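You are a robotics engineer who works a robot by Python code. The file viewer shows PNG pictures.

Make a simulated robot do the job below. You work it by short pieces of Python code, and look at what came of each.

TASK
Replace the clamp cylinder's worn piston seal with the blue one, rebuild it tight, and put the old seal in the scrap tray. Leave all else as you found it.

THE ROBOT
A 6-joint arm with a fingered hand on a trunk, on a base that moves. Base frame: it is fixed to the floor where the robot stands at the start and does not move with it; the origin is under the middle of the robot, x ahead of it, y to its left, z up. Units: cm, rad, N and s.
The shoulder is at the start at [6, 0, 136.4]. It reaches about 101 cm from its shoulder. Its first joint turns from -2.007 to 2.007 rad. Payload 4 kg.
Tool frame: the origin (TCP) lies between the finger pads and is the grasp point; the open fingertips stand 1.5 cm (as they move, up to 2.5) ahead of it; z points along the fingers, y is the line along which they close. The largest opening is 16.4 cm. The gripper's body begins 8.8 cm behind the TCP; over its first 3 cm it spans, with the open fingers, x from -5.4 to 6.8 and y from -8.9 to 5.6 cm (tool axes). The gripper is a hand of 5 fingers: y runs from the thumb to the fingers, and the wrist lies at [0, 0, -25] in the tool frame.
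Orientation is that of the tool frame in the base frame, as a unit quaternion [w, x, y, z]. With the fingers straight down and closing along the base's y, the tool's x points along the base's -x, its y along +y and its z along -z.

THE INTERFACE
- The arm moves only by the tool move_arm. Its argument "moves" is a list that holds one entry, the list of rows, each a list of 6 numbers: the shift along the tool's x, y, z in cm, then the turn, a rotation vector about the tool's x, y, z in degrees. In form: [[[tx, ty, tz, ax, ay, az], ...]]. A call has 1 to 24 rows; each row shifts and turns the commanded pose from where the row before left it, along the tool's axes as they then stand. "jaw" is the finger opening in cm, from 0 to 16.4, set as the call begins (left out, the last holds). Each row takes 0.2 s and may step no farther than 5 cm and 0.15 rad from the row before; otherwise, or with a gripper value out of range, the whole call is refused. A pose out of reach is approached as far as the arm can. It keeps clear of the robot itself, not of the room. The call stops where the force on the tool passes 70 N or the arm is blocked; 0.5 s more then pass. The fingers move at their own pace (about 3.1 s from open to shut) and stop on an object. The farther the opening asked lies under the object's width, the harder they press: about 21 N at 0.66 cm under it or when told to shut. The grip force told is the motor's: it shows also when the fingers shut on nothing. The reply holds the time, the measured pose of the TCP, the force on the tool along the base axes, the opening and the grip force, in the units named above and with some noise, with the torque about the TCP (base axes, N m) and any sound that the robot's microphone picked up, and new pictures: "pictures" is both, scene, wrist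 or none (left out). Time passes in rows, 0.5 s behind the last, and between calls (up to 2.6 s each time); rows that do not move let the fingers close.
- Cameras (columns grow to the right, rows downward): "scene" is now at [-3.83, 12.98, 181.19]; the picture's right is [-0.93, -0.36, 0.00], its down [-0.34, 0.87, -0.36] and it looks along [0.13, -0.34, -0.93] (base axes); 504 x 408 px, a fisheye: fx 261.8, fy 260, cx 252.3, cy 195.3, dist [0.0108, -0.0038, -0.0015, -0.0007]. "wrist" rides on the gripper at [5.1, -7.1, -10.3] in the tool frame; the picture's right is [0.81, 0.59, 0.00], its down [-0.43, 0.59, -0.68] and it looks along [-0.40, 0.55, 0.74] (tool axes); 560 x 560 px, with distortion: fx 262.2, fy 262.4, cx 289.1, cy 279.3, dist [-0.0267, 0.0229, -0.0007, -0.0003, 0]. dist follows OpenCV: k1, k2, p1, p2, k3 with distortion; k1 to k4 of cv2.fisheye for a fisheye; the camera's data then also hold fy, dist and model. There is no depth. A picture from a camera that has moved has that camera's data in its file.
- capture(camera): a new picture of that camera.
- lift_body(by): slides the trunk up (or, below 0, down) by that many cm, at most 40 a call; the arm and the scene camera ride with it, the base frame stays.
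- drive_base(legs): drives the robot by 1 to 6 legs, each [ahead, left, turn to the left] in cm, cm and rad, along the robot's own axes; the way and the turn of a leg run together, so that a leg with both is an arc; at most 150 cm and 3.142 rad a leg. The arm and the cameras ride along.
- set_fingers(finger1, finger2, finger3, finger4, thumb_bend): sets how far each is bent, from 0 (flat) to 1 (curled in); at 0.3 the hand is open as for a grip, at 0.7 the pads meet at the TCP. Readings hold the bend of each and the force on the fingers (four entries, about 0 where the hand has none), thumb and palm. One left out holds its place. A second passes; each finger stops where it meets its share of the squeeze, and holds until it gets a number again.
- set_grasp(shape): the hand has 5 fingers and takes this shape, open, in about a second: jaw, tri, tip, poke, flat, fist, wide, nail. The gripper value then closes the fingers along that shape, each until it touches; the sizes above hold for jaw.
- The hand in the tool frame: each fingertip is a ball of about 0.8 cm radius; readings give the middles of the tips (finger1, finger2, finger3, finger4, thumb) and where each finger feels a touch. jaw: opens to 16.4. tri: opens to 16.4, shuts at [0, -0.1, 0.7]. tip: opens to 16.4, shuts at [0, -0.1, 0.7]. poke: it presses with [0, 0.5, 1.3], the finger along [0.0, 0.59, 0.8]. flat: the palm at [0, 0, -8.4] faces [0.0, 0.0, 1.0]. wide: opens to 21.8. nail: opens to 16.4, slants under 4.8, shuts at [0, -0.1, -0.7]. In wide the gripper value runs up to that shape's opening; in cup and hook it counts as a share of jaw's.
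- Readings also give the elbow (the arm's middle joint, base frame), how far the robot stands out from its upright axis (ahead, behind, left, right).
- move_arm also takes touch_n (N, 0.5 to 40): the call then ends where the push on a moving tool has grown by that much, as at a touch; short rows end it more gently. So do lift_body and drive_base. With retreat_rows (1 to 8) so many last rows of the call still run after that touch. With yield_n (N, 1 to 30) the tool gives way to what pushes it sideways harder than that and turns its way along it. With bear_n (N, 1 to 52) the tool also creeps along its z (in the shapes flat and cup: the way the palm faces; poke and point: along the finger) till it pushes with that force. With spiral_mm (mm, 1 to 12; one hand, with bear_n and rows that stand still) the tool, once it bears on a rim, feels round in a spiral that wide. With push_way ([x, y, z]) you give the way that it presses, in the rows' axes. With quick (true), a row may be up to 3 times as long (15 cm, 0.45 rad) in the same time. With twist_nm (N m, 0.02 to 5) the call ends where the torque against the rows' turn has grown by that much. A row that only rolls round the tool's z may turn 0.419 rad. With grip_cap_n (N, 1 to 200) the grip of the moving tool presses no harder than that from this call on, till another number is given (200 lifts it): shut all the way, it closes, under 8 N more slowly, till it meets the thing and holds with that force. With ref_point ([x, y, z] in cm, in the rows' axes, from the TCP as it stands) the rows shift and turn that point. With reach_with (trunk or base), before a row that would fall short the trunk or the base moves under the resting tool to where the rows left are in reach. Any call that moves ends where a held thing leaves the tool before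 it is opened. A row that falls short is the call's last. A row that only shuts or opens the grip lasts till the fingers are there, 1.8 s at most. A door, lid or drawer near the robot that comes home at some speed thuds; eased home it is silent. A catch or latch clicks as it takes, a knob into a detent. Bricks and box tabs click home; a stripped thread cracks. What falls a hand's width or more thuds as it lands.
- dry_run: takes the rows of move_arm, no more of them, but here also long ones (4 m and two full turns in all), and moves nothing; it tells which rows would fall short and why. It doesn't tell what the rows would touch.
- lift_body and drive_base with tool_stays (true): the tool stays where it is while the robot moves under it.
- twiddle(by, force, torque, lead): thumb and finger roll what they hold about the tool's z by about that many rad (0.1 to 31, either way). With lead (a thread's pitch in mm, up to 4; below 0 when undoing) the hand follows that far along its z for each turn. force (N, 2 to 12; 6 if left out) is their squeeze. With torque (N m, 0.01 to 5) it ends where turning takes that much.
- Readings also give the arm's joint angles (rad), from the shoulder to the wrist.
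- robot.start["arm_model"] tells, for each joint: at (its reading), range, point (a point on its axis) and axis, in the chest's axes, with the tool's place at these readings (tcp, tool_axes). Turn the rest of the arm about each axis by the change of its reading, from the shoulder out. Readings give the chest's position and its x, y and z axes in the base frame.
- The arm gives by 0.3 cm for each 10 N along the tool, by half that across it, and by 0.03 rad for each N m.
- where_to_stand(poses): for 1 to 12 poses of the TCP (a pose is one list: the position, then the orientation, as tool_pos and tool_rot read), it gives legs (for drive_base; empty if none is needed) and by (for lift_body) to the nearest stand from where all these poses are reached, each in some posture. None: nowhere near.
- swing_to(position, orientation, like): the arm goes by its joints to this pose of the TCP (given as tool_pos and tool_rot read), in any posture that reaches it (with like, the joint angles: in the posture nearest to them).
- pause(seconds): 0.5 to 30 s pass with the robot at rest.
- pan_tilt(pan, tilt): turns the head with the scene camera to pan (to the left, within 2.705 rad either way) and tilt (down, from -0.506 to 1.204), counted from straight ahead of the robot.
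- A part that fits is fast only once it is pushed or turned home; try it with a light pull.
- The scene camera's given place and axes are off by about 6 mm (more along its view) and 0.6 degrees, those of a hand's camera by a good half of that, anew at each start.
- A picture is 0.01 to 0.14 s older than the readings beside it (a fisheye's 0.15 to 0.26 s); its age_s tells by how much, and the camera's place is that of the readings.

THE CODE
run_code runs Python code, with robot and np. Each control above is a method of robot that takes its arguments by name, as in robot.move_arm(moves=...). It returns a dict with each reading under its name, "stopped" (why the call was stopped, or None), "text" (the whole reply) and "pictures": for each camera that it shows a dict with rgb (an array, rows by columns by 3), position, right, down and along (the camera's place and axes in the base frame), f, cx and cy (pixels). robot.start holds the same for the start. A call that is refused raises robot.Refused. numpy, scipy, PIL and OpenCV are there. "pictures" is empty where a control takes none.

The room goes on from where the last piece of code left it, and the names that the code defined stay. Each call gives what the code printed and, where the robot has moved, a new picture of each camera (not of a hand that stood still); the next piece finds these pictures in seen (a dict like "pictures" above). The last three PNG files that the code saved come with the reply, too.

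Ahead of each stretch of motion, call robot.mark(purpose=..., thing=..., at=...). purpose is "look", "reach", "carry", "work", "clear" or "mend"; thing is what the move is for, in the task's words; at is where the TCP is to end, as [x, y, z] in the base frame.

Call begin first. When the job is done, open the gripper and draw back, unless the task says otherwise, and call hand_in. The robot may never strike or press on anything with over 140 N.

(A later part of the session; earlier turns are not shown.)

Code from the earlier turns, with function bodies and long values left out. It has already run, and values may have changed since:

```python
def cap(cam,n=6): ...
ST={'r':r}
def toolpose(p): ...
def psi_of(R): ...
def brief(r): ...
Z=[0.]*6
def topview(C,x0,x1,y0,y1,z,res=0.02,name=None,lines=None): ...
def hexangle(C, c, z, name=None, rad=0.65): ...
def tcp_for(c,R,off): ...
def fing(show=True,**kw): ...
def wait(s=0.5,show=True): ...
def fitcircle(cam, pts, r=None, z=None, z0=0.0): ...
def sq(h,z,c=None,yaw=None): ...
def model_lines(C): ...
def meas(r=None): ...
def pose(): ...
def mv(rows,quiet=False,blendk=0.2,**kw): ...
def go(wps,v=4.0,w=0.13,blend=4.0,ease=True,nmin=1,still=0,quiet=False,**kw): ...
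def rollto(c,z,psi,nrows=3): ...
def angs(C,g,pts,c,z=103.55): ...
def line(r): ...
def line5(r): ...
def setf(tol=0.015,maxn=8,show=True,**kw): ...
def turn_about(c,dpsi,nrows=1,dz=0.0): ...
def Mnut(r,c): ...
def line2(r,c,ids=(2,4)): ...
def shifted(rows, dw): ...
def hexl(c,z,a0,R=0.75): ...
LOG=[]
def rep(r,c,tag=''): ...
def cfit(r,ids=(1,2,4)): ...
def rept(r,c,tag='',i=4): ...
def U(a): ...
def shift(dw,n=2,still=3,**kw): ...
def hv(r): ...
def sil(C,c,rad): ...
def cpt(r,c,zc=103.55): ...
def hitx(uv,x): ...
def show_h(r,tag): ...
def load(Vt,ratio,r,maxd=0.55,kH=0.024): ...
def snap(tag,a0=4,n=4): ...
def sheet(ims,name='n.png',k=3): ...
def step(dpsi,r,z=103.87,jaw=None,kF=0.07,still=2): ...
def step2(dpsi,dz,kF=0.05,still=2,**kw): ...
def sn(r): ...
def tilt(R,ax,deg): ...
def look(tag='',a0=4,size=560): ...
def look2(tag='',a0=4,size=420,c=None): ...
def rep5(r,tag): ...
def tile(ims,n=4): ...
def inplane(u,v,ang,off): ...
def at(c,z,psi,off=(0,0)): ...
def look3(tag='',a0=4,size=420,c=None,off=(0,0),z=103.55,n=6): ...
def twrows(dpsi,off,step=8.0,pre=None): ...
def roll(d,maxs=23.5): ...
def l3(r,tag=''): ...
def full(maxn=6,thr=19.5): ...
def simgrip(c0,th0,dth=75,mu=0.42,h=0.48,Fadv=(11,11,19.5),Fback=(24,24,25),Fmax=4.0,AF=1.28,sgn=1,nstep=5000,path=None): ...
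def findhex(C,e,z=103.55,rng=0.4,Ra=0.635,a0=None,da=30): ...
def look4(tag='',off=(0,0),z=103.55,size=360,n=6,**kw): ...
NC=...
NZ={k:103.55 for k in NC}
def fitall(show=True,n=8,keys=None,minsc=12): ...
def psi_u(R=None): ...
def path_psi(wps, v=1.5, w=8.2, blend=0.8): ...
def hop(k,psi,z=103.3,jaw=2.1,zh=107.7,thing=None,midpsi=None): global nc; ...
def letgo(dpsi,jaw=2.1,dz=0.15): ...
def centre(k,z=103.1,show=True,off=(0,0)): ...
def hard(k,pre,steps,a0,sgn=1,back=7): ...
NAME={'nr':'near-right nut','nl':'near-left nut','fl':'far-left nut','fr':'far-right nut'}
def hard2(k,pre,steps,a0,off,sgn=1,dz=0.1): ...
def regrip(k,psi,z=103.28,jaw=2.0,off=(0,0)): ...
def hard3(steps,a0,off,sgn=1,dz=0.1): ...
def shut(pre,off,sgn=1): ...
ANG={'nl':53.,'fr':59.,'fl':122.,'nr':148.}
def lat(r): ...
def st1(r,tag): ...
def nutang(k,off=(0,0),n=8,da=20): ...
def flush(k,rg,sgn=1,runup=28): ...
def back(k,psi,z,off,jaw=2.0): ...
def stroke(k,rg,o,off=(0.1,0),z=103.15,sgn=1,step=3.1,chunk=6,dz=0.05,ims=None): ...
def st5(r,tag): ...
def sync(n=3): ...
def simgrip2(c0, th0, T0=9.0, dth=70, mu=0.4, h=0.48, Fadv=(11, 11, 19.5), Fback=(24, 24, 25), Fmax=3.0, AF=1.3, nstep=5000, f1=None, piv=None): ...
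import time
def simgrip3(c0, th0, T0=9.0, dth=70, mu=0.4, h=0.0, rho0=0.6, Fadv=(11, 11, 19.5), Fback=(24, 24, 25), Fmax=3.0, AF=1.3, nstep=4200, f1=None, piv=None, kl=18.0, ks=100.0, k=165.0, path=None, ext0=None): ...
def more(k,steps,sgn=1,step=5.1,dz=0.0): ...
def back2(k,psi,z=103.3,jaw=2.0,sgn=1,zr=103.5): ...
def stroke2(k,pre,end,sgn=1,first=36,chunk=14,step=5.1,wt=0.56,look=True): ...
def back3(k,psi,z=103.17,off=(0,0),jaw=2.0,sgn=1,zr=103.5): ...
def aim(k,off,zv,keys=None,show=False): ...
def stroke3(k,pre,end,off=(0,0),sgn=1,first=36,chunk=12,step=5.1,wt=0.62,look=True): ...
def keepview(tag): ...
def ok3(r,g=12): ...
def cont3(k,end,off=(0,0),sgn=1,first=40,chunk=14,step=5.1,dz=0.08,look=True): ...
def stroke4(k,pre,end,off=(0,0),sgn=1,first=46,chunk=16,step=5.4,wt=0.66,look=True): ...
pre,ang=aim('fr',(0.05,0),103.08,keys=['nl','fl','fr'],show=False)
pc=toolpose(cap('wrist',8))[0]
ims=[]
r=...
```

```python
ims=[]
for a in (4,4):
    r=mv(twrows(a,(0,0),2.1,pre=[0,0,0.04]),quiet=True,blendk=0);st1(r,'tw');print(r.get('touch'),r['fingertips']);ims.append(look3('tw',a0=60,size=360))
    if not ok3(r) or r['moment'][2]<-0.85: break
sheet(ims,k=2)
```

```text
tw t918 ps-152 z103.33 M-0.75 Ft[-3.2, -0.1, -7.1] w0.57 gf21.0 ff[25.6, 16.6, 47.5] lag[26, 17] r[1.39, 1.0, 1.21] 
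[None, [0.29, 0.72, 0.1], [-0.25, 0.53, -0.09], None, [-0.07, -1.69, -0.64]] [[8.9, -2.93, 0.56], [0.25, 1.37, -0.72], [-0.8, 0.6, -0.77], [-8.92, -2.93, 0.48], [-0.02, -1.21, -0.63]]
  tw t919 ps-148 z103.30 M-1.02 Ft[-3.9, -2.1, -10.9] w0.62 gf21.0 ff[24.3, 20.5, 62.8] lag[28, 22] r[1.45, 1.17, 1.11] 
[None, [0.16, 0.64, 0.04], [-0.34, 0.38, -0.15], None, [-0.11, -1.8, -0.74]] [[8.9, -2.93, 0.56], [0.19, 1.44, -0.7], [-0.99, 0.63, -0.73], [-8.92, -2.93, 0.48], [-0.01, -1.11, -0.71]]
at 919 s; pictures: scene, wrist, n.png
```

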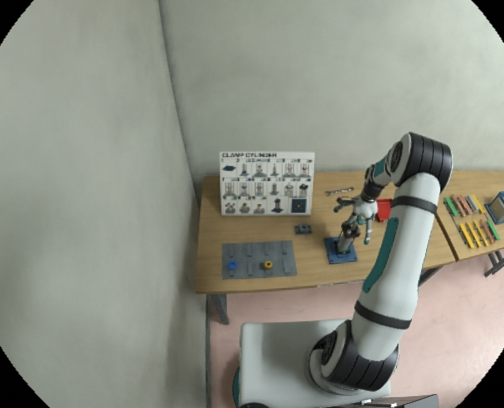

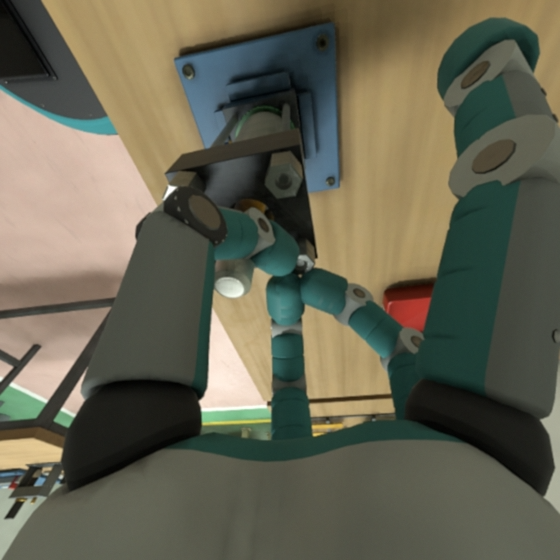

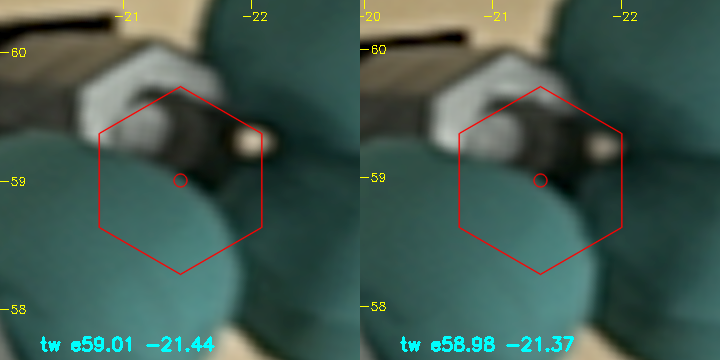

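```python
robot.mark(purpose='clear',thing='far-right nut',at=[59.26,-21.38,103.6])
r=mv([[0,0,0,0,0,7.5]]*2,quiet=True,blendk=0);st1(r,'unl')
r=back3('fr',-239,z=103.3,off=(0.0,0),zr=103.6)
pre,ang=aim('fr',(0.0,0),103.1,keys=['nl','fl','fr'],show=True)
```

```text
unl t920 ps-162 z103.41 M-0.15 Ft[-3.4, -0.4, -9.8] w0.63 gf20.6 ff[23.6, 13.0, 29.6] lag[16, -7] r[1.34, 0.9, 1.17] 
  back t924 ps-239 z103.22 M0.04 Ft[0.3, -0.3, 0.8] w1.91 gf0.0 ff[0.0, 0.1, 0.1] lag[0, -5] r[1.82, 1.71, 1.77] 
  vis [ 59.27 -21.44 103.14] {'nl': 46, 'fl': 6, 'fr': 0} pre [-0.06 -0.02  0.04]
at 924 s; pictures: scene, wrist, n.png
```

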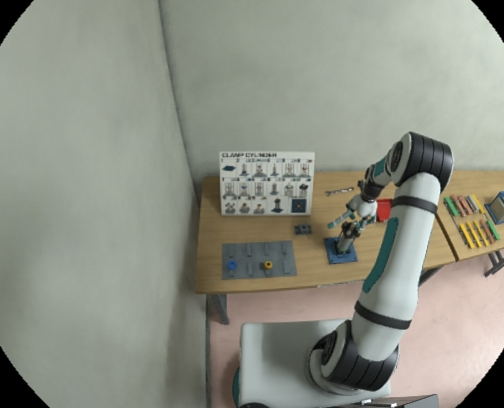

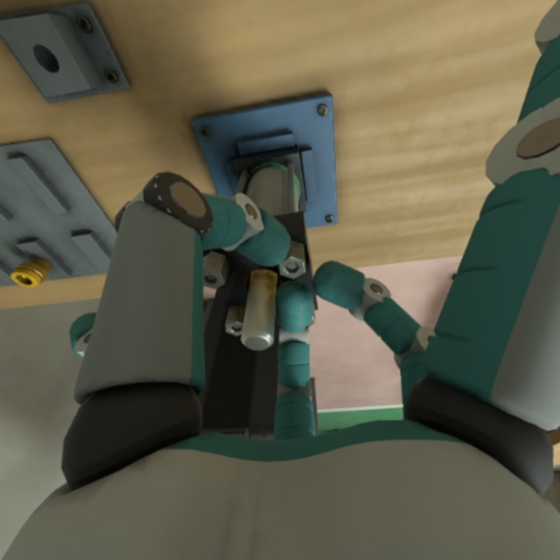

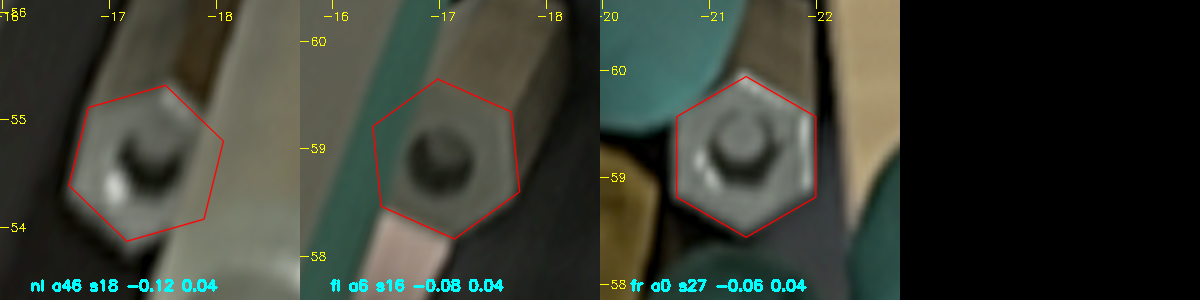

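```python
out=[]
for tag,r in LOG:
    if r['time_s']>=208: continue
    p,R=meas(r);k=min(NC,key=lambda k:np.linalg.norm(NC[k]-p[:2]))
    o=R.T@np.array([*(NC[k]-p[:2]),0])
    out.append("%.0f %s %s %s ps%.0f z%.2f o%.1f,%.1f M%.2f Fz%.0f g%.0f w%.2f %s"%(r['time_s'],k,r['shape'][:4],tag[:5],psi_of(R),p[2],o[0],o[1],r['moment'][2],r['force'][2],r['grasp_force'],r['grip_width'],[round(x) for x in r['finger forces'][:5]] if r['grasp_force']>1 else ''))
print('\n'.join(out))
import linecache,re
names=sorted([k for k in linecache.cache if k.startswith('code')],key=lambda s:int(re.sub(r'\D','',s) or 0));print(len(names),names[:3],names[-3:])
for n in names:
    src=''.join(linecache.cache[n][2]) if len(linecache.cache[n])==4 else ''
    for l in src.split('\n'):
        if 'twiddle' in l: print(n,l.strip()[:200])
```

```text
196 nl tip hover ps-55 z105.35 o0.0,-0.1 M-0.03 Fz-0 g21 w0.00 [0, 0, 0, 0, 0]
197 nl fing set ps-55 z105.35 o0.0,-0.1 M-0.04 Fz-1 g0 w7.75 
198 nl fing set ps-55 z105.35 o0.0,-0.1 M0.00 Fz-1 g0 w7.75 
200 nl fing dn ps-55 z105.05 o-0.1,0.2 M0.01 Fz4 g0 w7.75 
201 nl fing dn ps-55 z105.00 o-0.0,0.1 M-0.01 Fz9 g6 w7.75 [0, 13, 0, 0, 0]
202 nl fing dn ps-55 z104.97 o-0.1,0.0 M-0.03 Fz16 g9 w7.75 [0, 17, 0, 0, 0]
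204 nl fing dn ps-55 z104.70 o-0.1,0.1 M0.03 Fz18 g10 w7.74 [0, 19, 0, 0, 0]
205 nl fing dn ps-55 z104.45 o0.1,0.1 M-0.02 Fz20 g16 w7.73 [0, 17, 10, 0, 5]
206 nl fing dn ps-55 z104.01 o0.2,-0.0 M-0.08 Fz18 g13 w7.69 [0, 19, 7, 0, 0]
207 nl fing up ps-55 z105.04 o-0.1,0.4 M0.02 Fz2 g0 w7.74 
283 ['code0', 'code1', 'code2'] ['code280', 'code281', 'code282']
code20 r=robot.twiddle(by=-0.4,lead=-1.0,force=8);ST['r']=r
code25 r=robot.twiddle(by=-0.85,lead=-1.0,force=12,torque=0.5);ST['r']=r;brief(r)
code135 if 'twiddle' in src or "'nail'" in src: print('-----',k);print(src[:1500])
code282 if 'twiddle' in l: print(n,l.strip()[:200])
at 924 s; pictures: none, as the robot has not moved
```

```python
src=''.join(linecache.cache[simgrip3.__code__.co_filename][2]);src=src[src.index('def simgrip3'):src.index('d0=np.array([6,24')]
src=src.replace('def simgrip3','def simgrip4').replace('npv=np.array([-0.85,0.53])','npv=np.array([0.81,-0.59])')
src=src.replace("Fp=np.clip(60*(3.0*(roll_-np.radians(piv))-c@npv),0,None)","Fp=np.clip(80*(2.8*(roll_-np.radians(piv))-c@npv-0.8*(s[:,0]-0.3)),0,None)")
src=src.replace("Fl=(Ff*t).sum(-1);","Fl=(Ff*t).sum(-1);Fl[:,0]+=0.8*Fp;").replace("130*np.sign(s)","45*np.sign(s)").replace("[kl,kl,100.]","[kl,kl,250.]")
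exec(src)
t0=time.time();D0=np.array([-35,-27,-20,-13,-6.]);OX=np.array([-0.2,-0.1,0,0.1]);G=np.array([(d,x) for d in D0 for x in OX])
for kw in (dict(mu=0.33),dict(h=0.2,rho0=0.5,mu=0.3),dict(h=0.35,rho0=0.3,mu=0.3)):
    print(kw)
    for d in D0:
        piv=48-d;o=simgrip4(np.c_[OX,0*OX],np.full(4,d+30),dth=piv+14,piv=piv,**kw);n0=int(35*(piv-8)/(piv+14));j=o[1][n0:].argmax(0)+n0
        print('  d0',d,'peak before',o[1][:n0].max(0).round(2),'after',o[1][n0:].max(0).round(2),'at',(o[0][j,range(4)]-30).round(0),'Fp',o[7][j,range(4)].round(0),'c',o[3][j,range(4),0].round(1),'Fth',o[2][j,range(4),2].round(0))
print(time.time()-t0)
```

```text
{'mu': 0.33}
  d0 -35.0 peak before [0.21 0.28 0.23 0.18] after [0.17 0.01 0.01 0.01] at [40. 56. 54. 51.] Fp [0. 0. 0. 0.] c [-0.6  1.3  1.3  1.3] Fth [27.  3.  3.  3.]
  d0 -27.0 peak before [0.17 0.24 0.24 0.21] after [0.19 0.07 0.01 0.01] at [42. 57. 54. 52.] Fp [2. 7. 0. 0.] c [-0.6  0.4  1.3  1.3] Fth [28. 23.  3.  3.]
  d0 -20.0 peak before [0.15 0.19 0.22 0.2 ] after [0.19 0.25 0.07 0.06] at [41. 53. 53. 50.] Fp [ 0. 22.  0.  0.] c [-0.5 -0.4  0.4  0.6] Fth [27. 41. 21. 20.]
  d0 -13.0 peak before [0.14 0.16 0.21 0.2 ] after [0.15 0.21 0.23 0.07] at [38. 43. 45. 53.] Fp [0. 2. 3. 0.] c [-0.6 -0.5 -0.3  0.5] Fth [25. 29. 33. 20.]
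  d0 -6.0 peak before [0.14 0.15 0.17 0.2 ] after [0.14 0.18 0.25 0.06] at [39. 41. 50. 56.] Fp [ 0.  0. 18.  3.] c [-0.6 -0.5 -0.4  0.5] Fth [24. 26. 38. 21.]
{'h': 0.2, 'rho0': 0.5, 'mu': 0.3}
  d0 -35.0 peak before [0.21 0.22 0.21 0.2 ] after [0.21 0.11 0.01 0.01] at [40. 40. 56. 54.] Fp [2. 0. 0. 0.] c [-0.5 -0.   1.4  1.4] Fth [27. 23.  3.  3.]
  d0 -27.0 peak before [0.2  0.24 0.2  0.19] after [0.22 0.24 0.1  0.02] at [39. 39. 39. 44.] Fp [0. 0. 0. 0.] c [-0.5 -0.4  0.1  0.8] Fth [26. 28. 23. 20.]
  d0 -20.0 peak before [0.19 0.23 0.18 0.17] after [0.21 0.24 0.1  0.08] at [39. 39. 39. 60.] Fp [0. 0. 0. 6.] c [-0.6 -0.5  0.   0.6] Fth [26. 27. 22. 22.]
  d0 -13.0 peak before [0.19 0.21 0.23 0.17] after [0.19 0.23 0.23 0.09] at [38. 38. 38. 38.] Fp [2. 0. 0. 0.] c [-0.6 -0.5 -0.4  0.1] Fth [26. 27. 29. 23.]
  d0 -6.0 peak before [0.16 0.21 0.23 0.16] after [0.14 0.21 0.23 0.11] at [39. 39. 39. 60.] Fp [5. 0. 0. 8.] c [-0.6 -0.5 -0.4  0.5] Fth [25. 27. 28. 24.]
{'h': 0.35, 'rho0': 0.3, 'mu': 0.3}
  d0 -35.0 peak before [0.24 0.25 0.27 0.26] after [0.26 0.24 0.24 0.07] at [40. 40. 40. 59.] Fp [0. 0. 0. 2.] c [-0.5 -0.3 -0.1  0.6] Fth [29. 27. 29. 24.]
  d0 -27.0 peak before [0.23 0.26 0.23 0.23] after [0.21 0.23 0.24 0.21] at [39. 39. 39. 42.] Fp [0. 0. 0. 0.] c [-0.3 -0.3 -0.1  0. ] Fth [28. 30. 27. 28.]
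  d0 -20.0 peak before [0.23 0.26 0.24 0.22] after [0.24 0.27 0.23 0.21] at [39. 39. 39. 46.] Fp [0. 0. 0. 0.] c [-0.5 -0.3 -0.1 -0. ] Fth [28. 28. 27. 27.]
  d0 -13.0 peak before [0.22 0.24 0.26 0.23] after [0.24 0.24 0.27 0.22] at [41. 38. 38. 43.] Fp [3. 0. 0. 0.] c [-0.5 -0.3 -0.3 -0.2] Fth [30. 26. 29. 28.]
  d0 -6.0 peak before [0.22 0.25 0.23 0.18] after [0.24 0.24 0.21 0.23] at [39. 39. 43. 46.] Fp [0. 0. 6. 4.] c [-0.6 -0.3 -0.3 -0.1] Fth [29. 28. 29. 26.]
11.497806072235107
at 924 s; pictures: none, as the robot has not moved
```

```python
nc=NC['nl'].copy()
robot.mark(purpose='reach',thing='near-left nut',at=[float(nc[0]),float(nc[1]),103.95])
p,R=pose()
r=go(path_psi([(*p[:2],107.2,-236),(p[0]-0.5,p[1]+0.5,108.7,-240)]),v=1.6,w=0.145,blend=0.8,quiet=True,ease=False)
r=robot.set_grasp(shape='tip');ST['r']=r
r=go(path_psi([(*nc,108.9,-262)]),v=0.6,w=0.06,quiet=True,jaw=2.1,still=3);brief(r)
r=go(path_psi([(*nc,103.98,-268)]),v=1.2,w=0.06,quiet=True,still=1);st1(r,'down')
pre,ang=aim('nl',(0,0),103.95,keys=['nr','nl','fr'],show=True)
```

```text
t 930.0 p [54.77, -17.35, 108.92] psi 97.9 F [-0.33, -0.26, -0.01] M [0.02, 0.01, 0.0] w 2.41 gf 0.1 ff [0.1, 0.1, 0.1, 0.1, 0.0, 0.0] 
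   >> stops so far: 3, the hardest at 118 N
  down t932 ps-268 z104.02 M-0.01 Ft[0.2, -0.4, 0.4] w2.1 gf0.0 ff[0.1, 0.0, 0.0] lag[-4, 0] r[1.78, 1.88, 1.91] 
  vis [ 54.68 -17.39 104.05] {'nr': 18, 'nl': 48, 'fr': 0} pre [-0.01 -0.04  0.1 ]
at 932 s; pictures: scene, wrist, n.png
```

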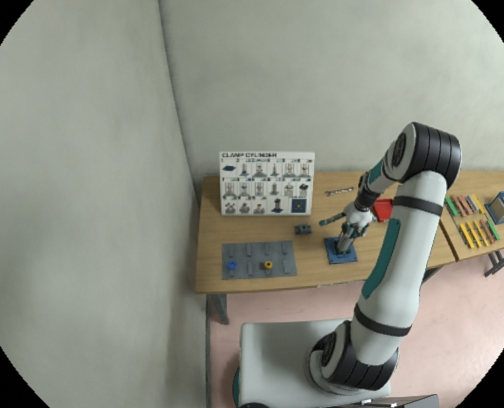

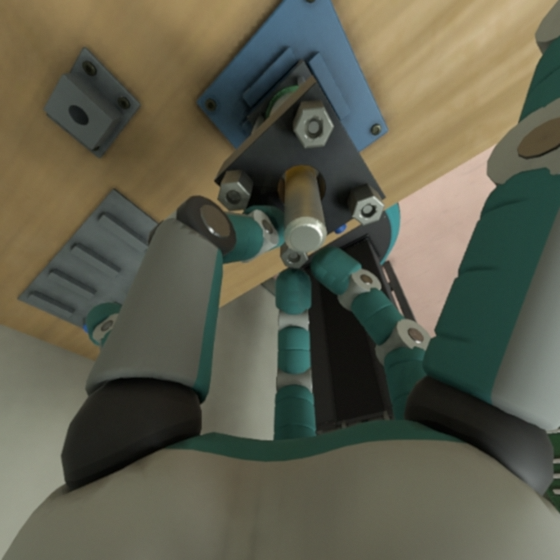

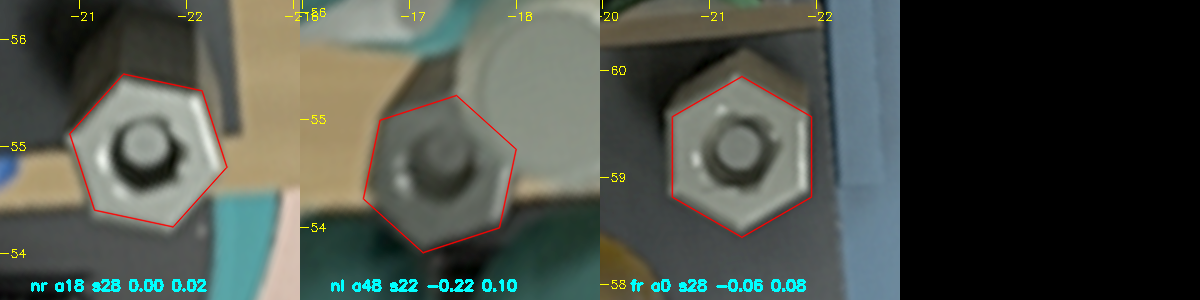

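```python
def spin(k,n,lo,hi,sgn=1,pitch=0.1,cap_=9,pull=0,verbose=True,jo=2.0,wait=1,last_open=True):
    robot.mark(purpose='work',thing=NAME[k]+(' (undo)' if sgn>0 else ' (run down)'),at=[float(nc[0]),float(nc[1]),float(pose()[0][2])])
    a,b=(lo,hi) if sgn>0 else (hi,lo);out=[]
    for i in range(n):
        d=b-psi_u();rows=roll(d,20.5);dz=-pitch*d/360
        r=mv([Z]*wait+rows,jaw=0.0,grip_cap_n=cap_,quiet=True,blendk=0)
        if verbose: st1(r,'s%d'%i)
        if r['stopped'] or min(r['finger forces'][j] for j in(1,2,4))<1 or np.hypot(*r['force'][:2])>4.5: print('check');st1(r,'!');return r,False
        if abs(r['moment'][2])>0.11: print('stiff');return r,False
        if i==n-1 and not last_open: break
        rows=roll(a-psi_u(),20.5);r=mv([[0,0,dz,0,0,0]]+rows,jaw=jo,quiet=True,blendk=0.15)
    return r,True
r=mv([[pre[0],pre[1],0.08,0,0,3]],quiet=True,blendk=0)
r,ok=spin('nl',1,-271,-195);st1(r,'end');im,o,d=nutang('nl',da=29);print(ANG);ims=[im]
if ok:
    r,ok=spin('nl',1,-271,-195);st1(r,'end');im,o,d=nutang('nl',da=29);print(ANG);ims.append(im)
sheet(ims,k=2)
```

```text
s0 t934 ps-195 z103.85 M0.00 Ft[-1.3, -1.1, -0.2] w0.97 gf8.8 ff[6.3, 4.5, 9.1] lag[1, 0] r[1.38, 1.13, 1.27] 
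  end t937 ps-271 z103.83 M0.01 Ft[-0.0, -0.4, 0.5] w1.9 gf0.0 ff[0.0, 0.1, 0.1] lag[-3, 2] r[1.97, 1.84, 1.79] 
{'nl': 173.0, 'fr': 60.0, 'fl': 122.0, 'nr': 148.0}
  s0 t939 ps-195 z103.87 M0.00 Ft[-0.6, -1.2, -0.0] w0.96 gf6.4 ff[6.1, 4.0, 8.5] lag[3, 3] r[1.32, 1.23, 1.17] 
  end t941 ps-271 z104.09 M0.00 Ft[0.7, 0.1, 0.2] w1.98 gf0.1 ff[0.1, 0.1, 0.0] lag[3, -1] r[1.82, 1.69, 1.82] 
{'nl': 182.0, 'fr': 60.0, 'fl': 122.0, 'nr': 148.0}
at 941 s; pictures: scene, wrist, n.png
```

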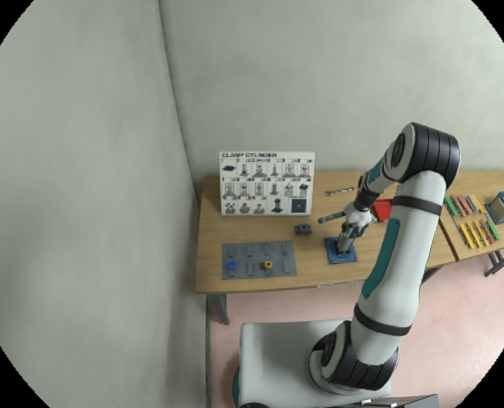

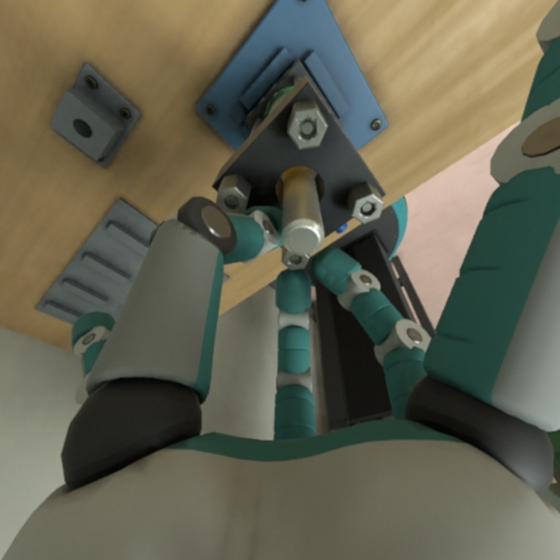

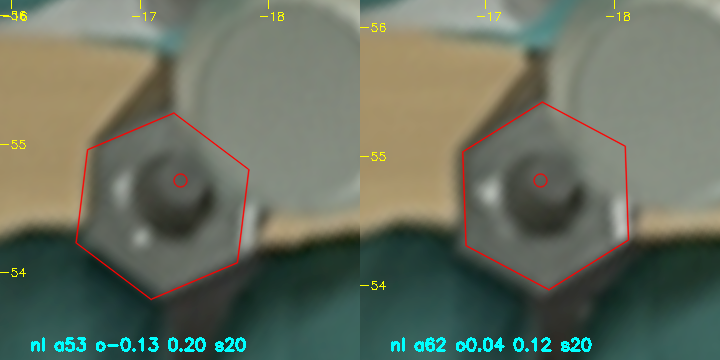

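```python
TURN={'nl':302.,'nr':135.,'fl':118.,'fr':-4.}
def pulltest(h=0.3):
    r=mv([[0,0,-h/2,0,0,0]]*2+[Z]*2,quiet=True,blendk=0);st1(r,'pull');F=np.array(r.get('mean force',r['force']));print('   mean F',F,r.get('touch'));return r,F[2]
r,ok=spin('nl',5,-271,-195,last_open=False,verbose=False);TURN['nl']+=5*68
st1(r,'end')
if ok: r,fz=pulltest()
sheet([look3('pull',a0=0)],k=1)
```

```text
end t962 ps-195 z104.16 M-0.06 Ft[-1.0, -1.0, -0.1] w1.21 gf7.4 ff[4.8, 4.5, 7.5] lag[4, 0] r[1.29, 1.3, 1.18] 
  pull t963 ps-195 z104.23 M0.00 Ft[-1.2, -0.1, 3.8] w1.22 gf9.6 ff[4.4, 3.5, 5.8] lag[-2, 2] r[1.35, 1.22, 1.33] 
   mean F [-0.42  0.45 -3.37] [None, [0.44, 0.56, 0.55], [-0.33, 0.53, 0.62], None, [0.1, -0.73, 0.59]]
at 963 s; pictures: scene, wrist, n.png
```

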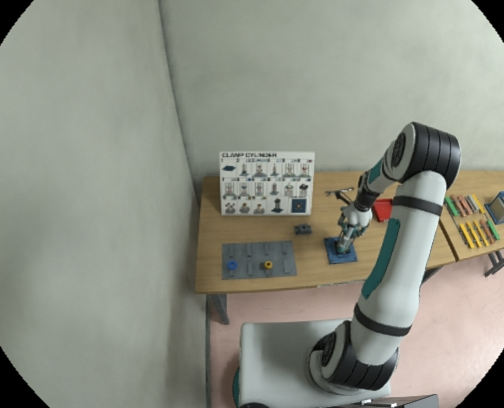

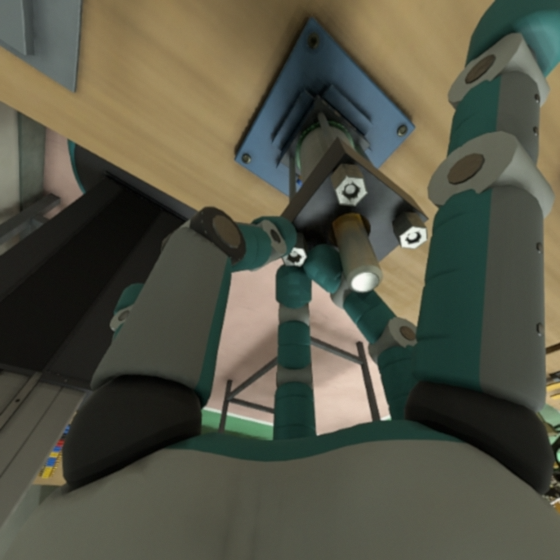

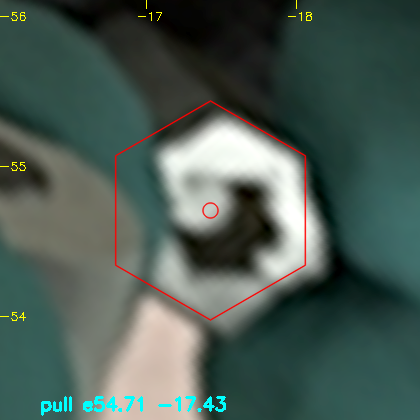

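```python
def hopt(k,psi,z=103.95,jaw=2.0,zh=108.7):
    global nc
    robot.mark(purpose='reach',thing=NAME[k],at=[float(NC[k][0]),float(NC[k][1]),z])
    p,R=pose();p0=psi_u();nc=NC[k].copy();c=(p[:2]+nc)/2
    lo,hi=ST.get('rng',(p0,p0));pm=float(np.clip(psi,max(lo+8,p0-30),min(hi-8,p0+30))) if hi>lo else p0;d=psi-pm
    r=mv([Z],jaw=jaw,quiet=True,blendk=0)
    if abs(d)>95:
        r=go(path_psi([(*p[:2],zh,pm),(*c,zh+0.2,pm+np.sign(d)*16)]),v=1.6,w=0.145,blend=0.8,quiet=True,ease=False)
        r=mv(roll(d-np.sign(d)*40),quiet=True)
        r=go(path_psi([(*nc,zh,psi-np.sign(d)*4),(*nc,z,psi)]),v=1.5,w=0.145,blend=0.8,quiet=True,still=1)
    else:
        r=go(path_psi([(*p[:2],zh,pm),(*c,zh+0.2,pm+d/2),(*nc,zh,psi),(*nc,z,psi)]),v=1.6,w=0.145,blend=0.8,quiet=True,still=1)
    st1(r,'at '+k);return r
ST['rng']=(-271,-195)
r=hopt('nr',-178,z=103.97)
pre,ang=aim('nr',(0,0),103.97,keys=['nr','fl','fr'],show=True)
```

```text
at nr t967 ps-178 z104.08 M0.02 Ft[0.2, -0.2, -0.4] w1.95 gf0.1 ff[0.0, 0.0, 0.0] lag[0, 1] r[1.77, 1.81, 1.76] 
  vis [ 54.98 -21.72 103.97] {'nr': 18, 'fl': 2, 'fr': 2} pre [-0.01 -0.06  0.  ]
at 967 s; pictures: scene, wrist, n.png
```

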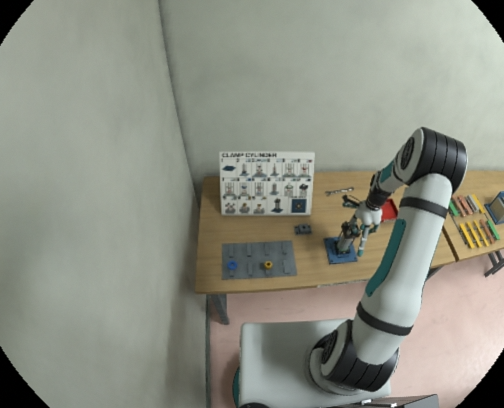

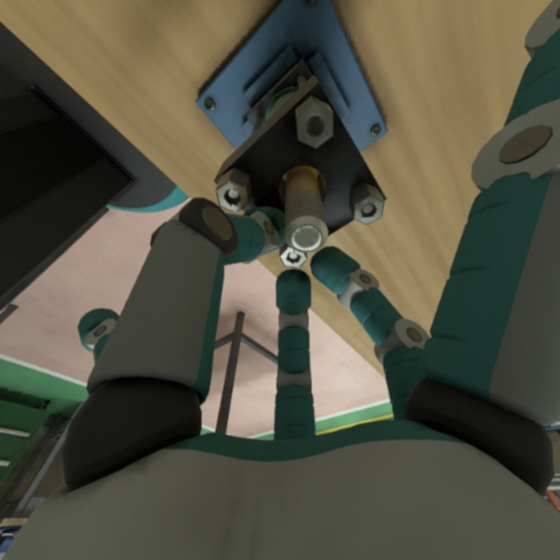

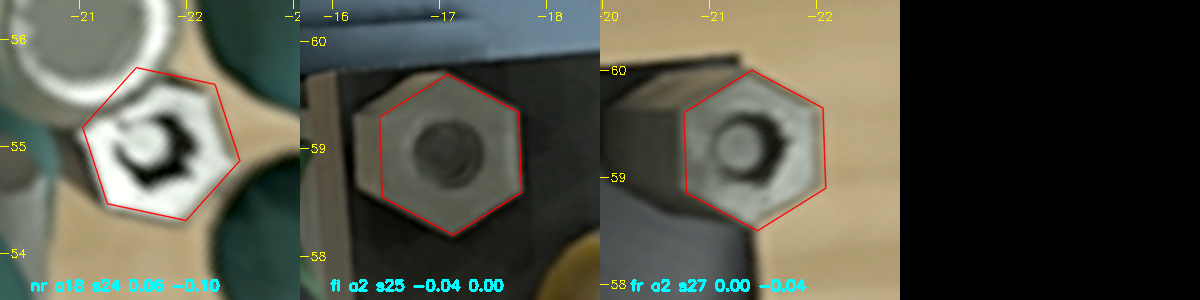

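```python
r=mv([[pre[0],pre[1],0.0,0,0,3]],quiet=True,blendk=0)
r,ok=spin('nr',5,-181,-106,last_open=False,verbose=False);st1(r,'end');TURN['nr']+=5*68
if ok:
    ST['rng']=(-181,-106)
    r=hopt('fl',-148,z=103.97)
    pre,ang=aim('fl',(0,0),103.97,keys=['nr','fl','fr'],show=True)
```

```text
end t988 ps-106 z103.95 M-0.02 Ft[1.1, -0.3, 1.0] w0.98 gf9.0 ff[5.9, 5.1, 8.4] lag[1, 4] r[1.21, 1.27, 1.28] 
  at fl t992 ps-148 z104.00 M-0.03 Ft[-0.5, -0.9, -0.7] w1.89 gf0.0 ff[0.1, 0.1, 0.1] lag[0, -2] r[1.89, 1.86, 1.8] 
  vis [ 59.04 -17.21 103.75] {'nr': 52, 'fl': 0, 'fr': 46} pre [ 0.02 -0.12 -0.2 ]
at 992 s; pictures: scene, wrist, n.png
```

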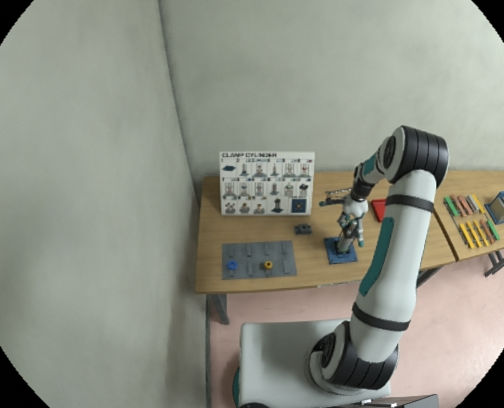

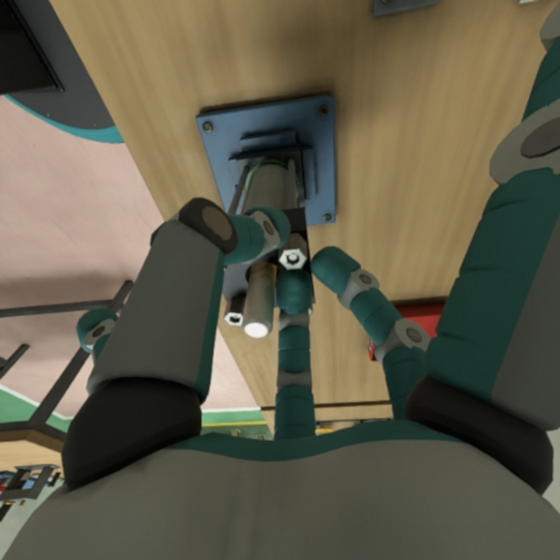

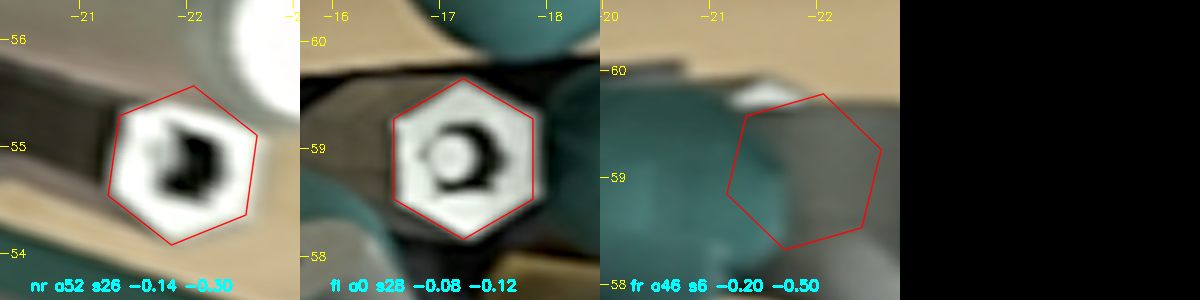

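```python
r=mv([[0.03,0.03,0.0,0,0,4]],quiet=True,blendk=0)
r,ok=spin('fl',5,-153,-77,last_open=False,verbose=False);st1(r,'end');TURN['fl']+=5*68
if ok:
    nc=NC['fr'].copy();robot.mark(purpose='reach',thing=NAME['fr'],at=[float(nc[0]),float(nc[1]),103.25])
    p,R=pose();r=mv([Z],jaw=2.0,quiet=True,blendk=0)
    r=go(path_psi([(*p[:2],108.5,-88),(p[0],p[1]-1.5,108.8,-84)]),v=1.6,w=0.145,blend=0.8,quiet=True,ease=False)
    r=robot.set_grasp(shape='nail');ST['r']=r
    r=go(path_psi([(*nc,108.6,-76)]),v=0.35,w=0.06,quiet=True,jaw=2.05,still=3);brief(r)
    r=go(path_psi([(*nc,103.27,-73)]),v=1.2,w=0.06,quiet=True,still=1);st1(r,'down')
    NZ.update(nl=103.72,nr=103.68,fl=103.67)
    pre,ang=aim('fr',(-0.03,0),103.1,keys=['nl','nr','fl','fr'],show=True)
```

```text
end t1012 ps-77 z104.02 M-0.02 Ft[0.2, -0.3, -1.0] w0.88 gf6.4 ff[5.5, 4.9, 9.1] lag[2, 1] r[1.32, 1.26, 1.21] 
t 1018.8 p [59.22, -21.43, 108.55] psi -75.9 F [0.09, 0.07, -0.24] M [-0.01, 0.0, -0.03] w 2.2 gf 0.2 ff [0.0, 0.1, 0.0, 0.0, 0.0, 0.0] 
   >> stops so far: 3, the hardest at 118 N
  down t1020 ps-73 z103.27 M0.00 Ft[0.6, -1.2, -0.4] w2.02 gf0.1 ff[0.0, 0.1, 0.0] lag[-2, 1] r[1.78, 1.76, 1.94] 
  vis [ 59.18 -21.4  103.17] {'nl': 56, 'nr': 50, 'fl': 8, 'fr': 2} pre [0.03 0.08 0.07]
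at 1020 s; pictures: scene, wrist, n.png
```

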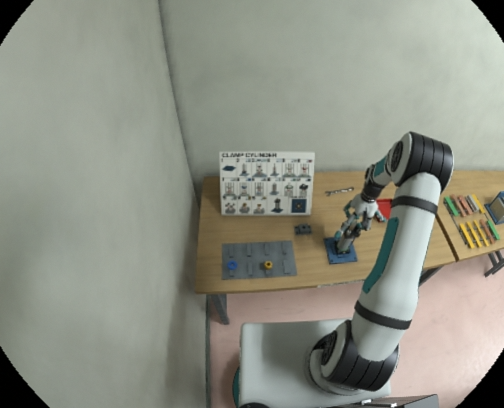

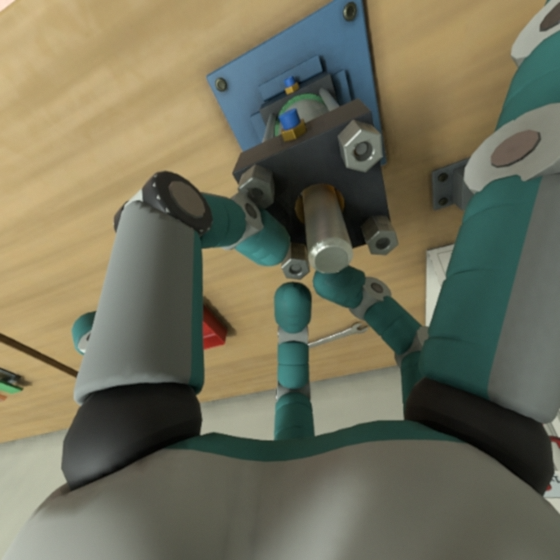

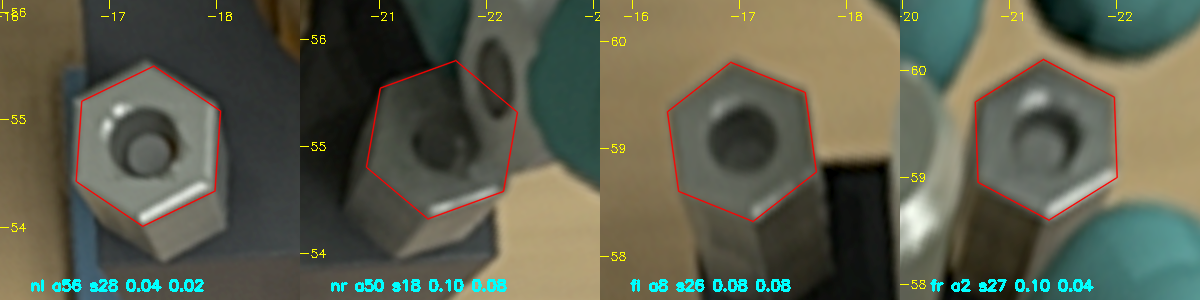

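```python
ANG['fr']=61.;pre[2]=0.03
r,ims=stroke4('fr',pre,-13,off=(-0.03,0),first=36,chunk=8,step=4.1)
if ims: sheet(ims,k=4)
```

```text
grip t1023 ps-73 z103.28 M0.01 Ft[-1.6, 1.1, -2.9] w0.77 gf21.0 ff[12.3, 10.0, 15.4] lag[-3, -3] r[1.36, 1.25, 1.17] 
  run t1025 ps-37 z103.32 M-0.09 Ft[-1.5, 1.9, -5.4] w0.71 gf21.6 ff[14.1, 13.9, 20.4] lag[17, 14] r[1.25, 1.38, 1.17] 
  tw t1026 ps-29 z103.36 M-0.08 Ft[0.1, -0.4, -4.3] w0.72 gf21.5 ff[13.4, 12.9, 20.2] lag[2, 1] r[1.19, 1.21, 1.17] 
  tw t1027 ps-21 z103.36 M-0.13 Ft[-1.4, 0.1, -4.9] w0.72 gf21.4 ff[15.6, 12.5, 20.4] lag[8, 1] r[1.32, 1.21, 1.17] 
  tw t1027 ps-13 z103.35 M-0.17 Ft[-0.5, -0.4, -6.0] w0.71 gf20.9 ff[18.3, 11.6, 22.0] lag[10, 3] r[1.2, 1.12, 1.17]
at 1027 s; pictures: scene, wrist, n.png
```

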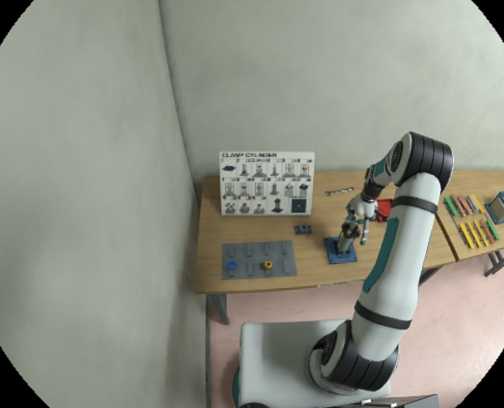

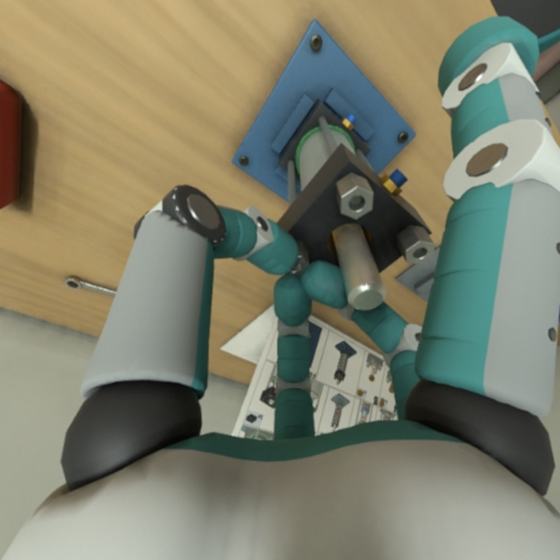

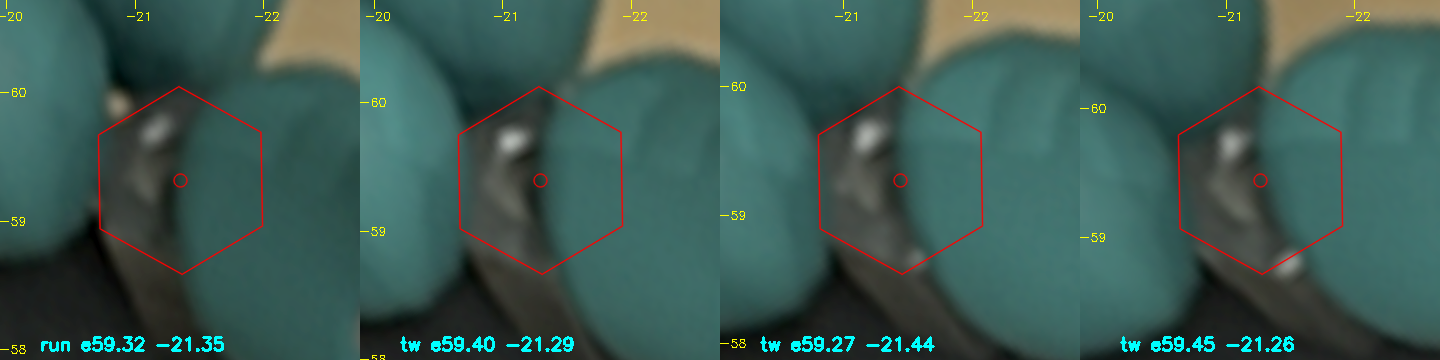

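```python
print(ST['r']['touch'])
r=mv(twrows(6,(-0.03,0),3.1),quiet=True,blendk=0);st1(r,'tw');print(r.get('touch'));ims=[look3('tw',a0=75,size=360)]
r=back3('fr',-97,z=103.27,zr=103.65)
pre,ang=aim('fr',(0.0,0),103.15,keys=['nl','fl','fr'],show=True)
```

```text
[None, [0.43, 0.52, -0.05], [-0.31, 0.66, -0.1], None, [0.09, -0.65, 0.0]]
  tw t1028 ps-7 z103.44 M-0.20 Ft[-0.6, 2.8, -2.9] w0.73 gf20.7 ff[15.3, 12.0, 19.6] lag[1, -4] r[1.31, 1.07, 1.17] 
[None, [0.68, 0.52, 0.05], [-0.03, 0.83, -0.06], None, [0.23, -0.75, 0.0]]
  back t1032 ps-97 z103.25 M0.02 Ft[-0.5, 0.2, -0.2] w2.0 gf0.1 ff[0.1, 0.0, 0.1] lag[2, 0] r[1.78, 1.83, 1.75] 
  vis [ 59.4  -21.45 103.08] {'nl': 0, 'fl': 4, 'fr': 16} pre [ 0.05 -0.15 -0.07]
at 1032 s; pictures: scene, wrist, n.png
```

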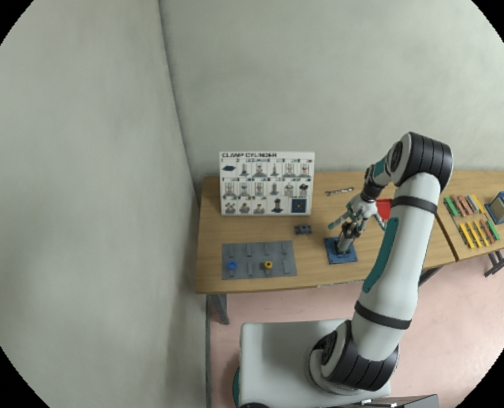

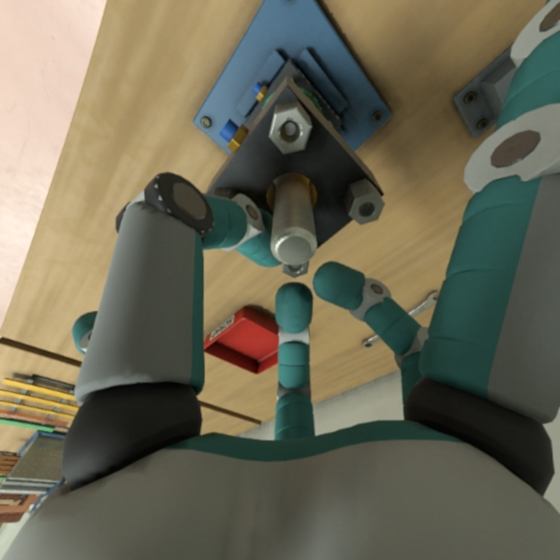

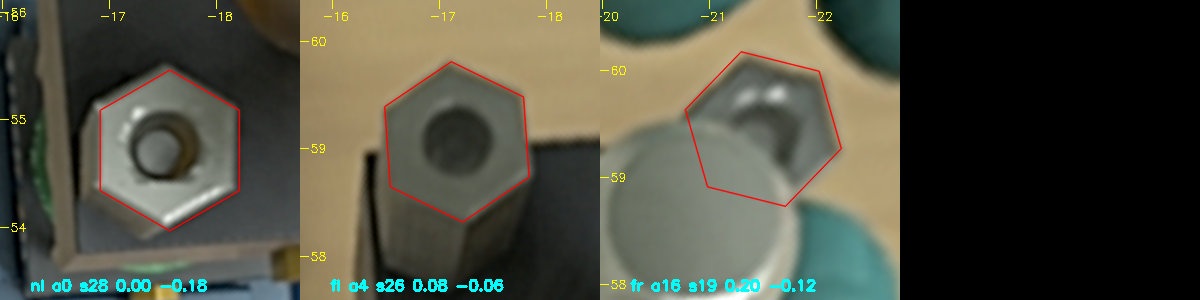

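```python
ANG['fr']=75.;pre[2]=-0.02
r,ims=stroke4('fr',pre,-11,off=(0.0,0),first=46,chunk=14,step=4.7)
if ims: sheet(ims,k=4)
```

```text
grip t1034 ps-97 z103.30 M0.00 Ft[0.3, 0.2, -2.1] w0.86 gf16.7 ff[8.0, 9.2, 11.8] lag[0, 0] r[1.32, 1.37, 1.1] 
  run t1036 ps-51 z103.44 M-0.13 Ft[-1.9, 1.7, -1.3] w0.74 gf20.9 ff[15.9, 11.5, 16.4] lag[13, 11] r[1.37, 1.31, 1.1] 
  tw t1037 ps-37 z103.48 M-0.14 Ft[-1.7, 1.4, -1.6] w0.73 gf21.0 ff[12.3, 12.0, 18.3] lag[-5, -1] r[1.37, 1.19, 1.1] 
  tw t1038 ps-23 z103.36 M-0.08 Ft[-1.4, 0.3, -0.4] w0.78 gf21.0 ff[10.6, 13.3, 17.1] lag[0, -7] r[1.28, 1.32, 1.1] 
  tw t1039 ps-11 z103.35 M-0.10 Ft[-0.5, -0.3, -0.4] w0.72 gf21.1 ff[11.0, 12.4, 17.4] lag[2, 1] r[1.16, 1.34, 1.1]
at 1039 s; pictures: scene, wrist, n.png
```

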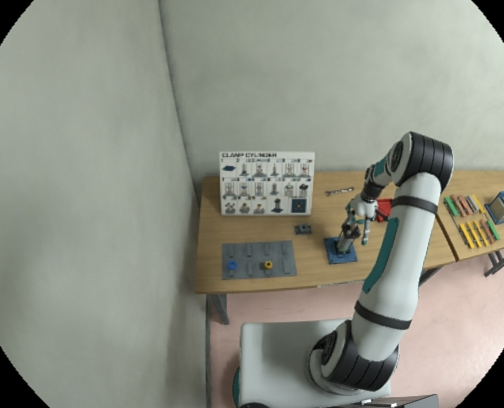

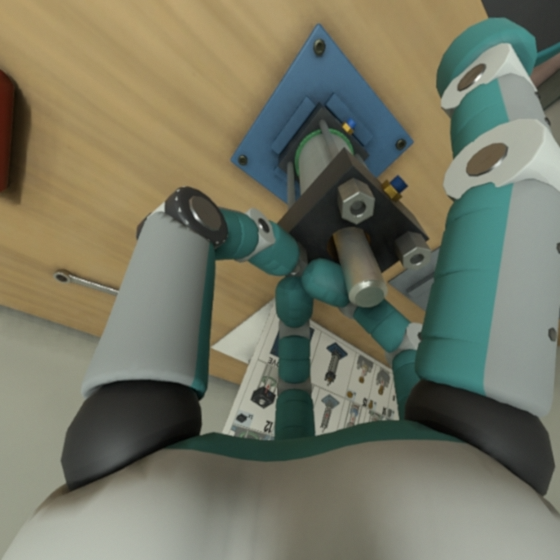

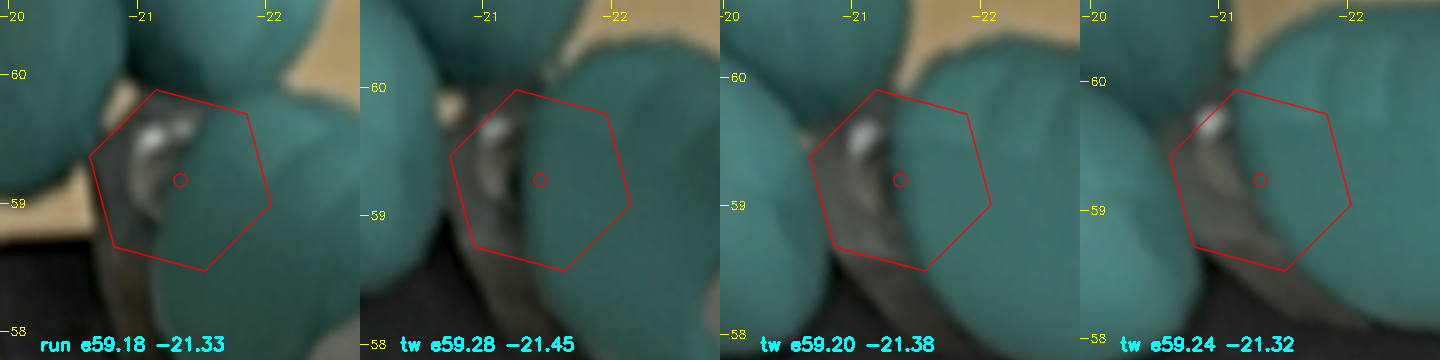

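```python
r=back3('fr',-97,z=103.27,zr=103.65)
pre,ang=aim('fr',(0.0,0),103.1,keys=['nl','fl','fr'],show=True)
```

```text
back t1043 ps-97 z103.29 M0.00 Ft[-0.3, -0.5, 1.1] w2.01 gf0.1 ff[0.0, 0.0, 0.0] lag[-1, 0] r[1.73, 1.85, 1.79] 
  vis [ 59.39 -21.46 103.06] {'nl': 0, 'fl': 8, 'fr': 20} pre [ 0.06 -0.14 -0.04]
at 1043 s; pictures: scene, wrist, n.png
```

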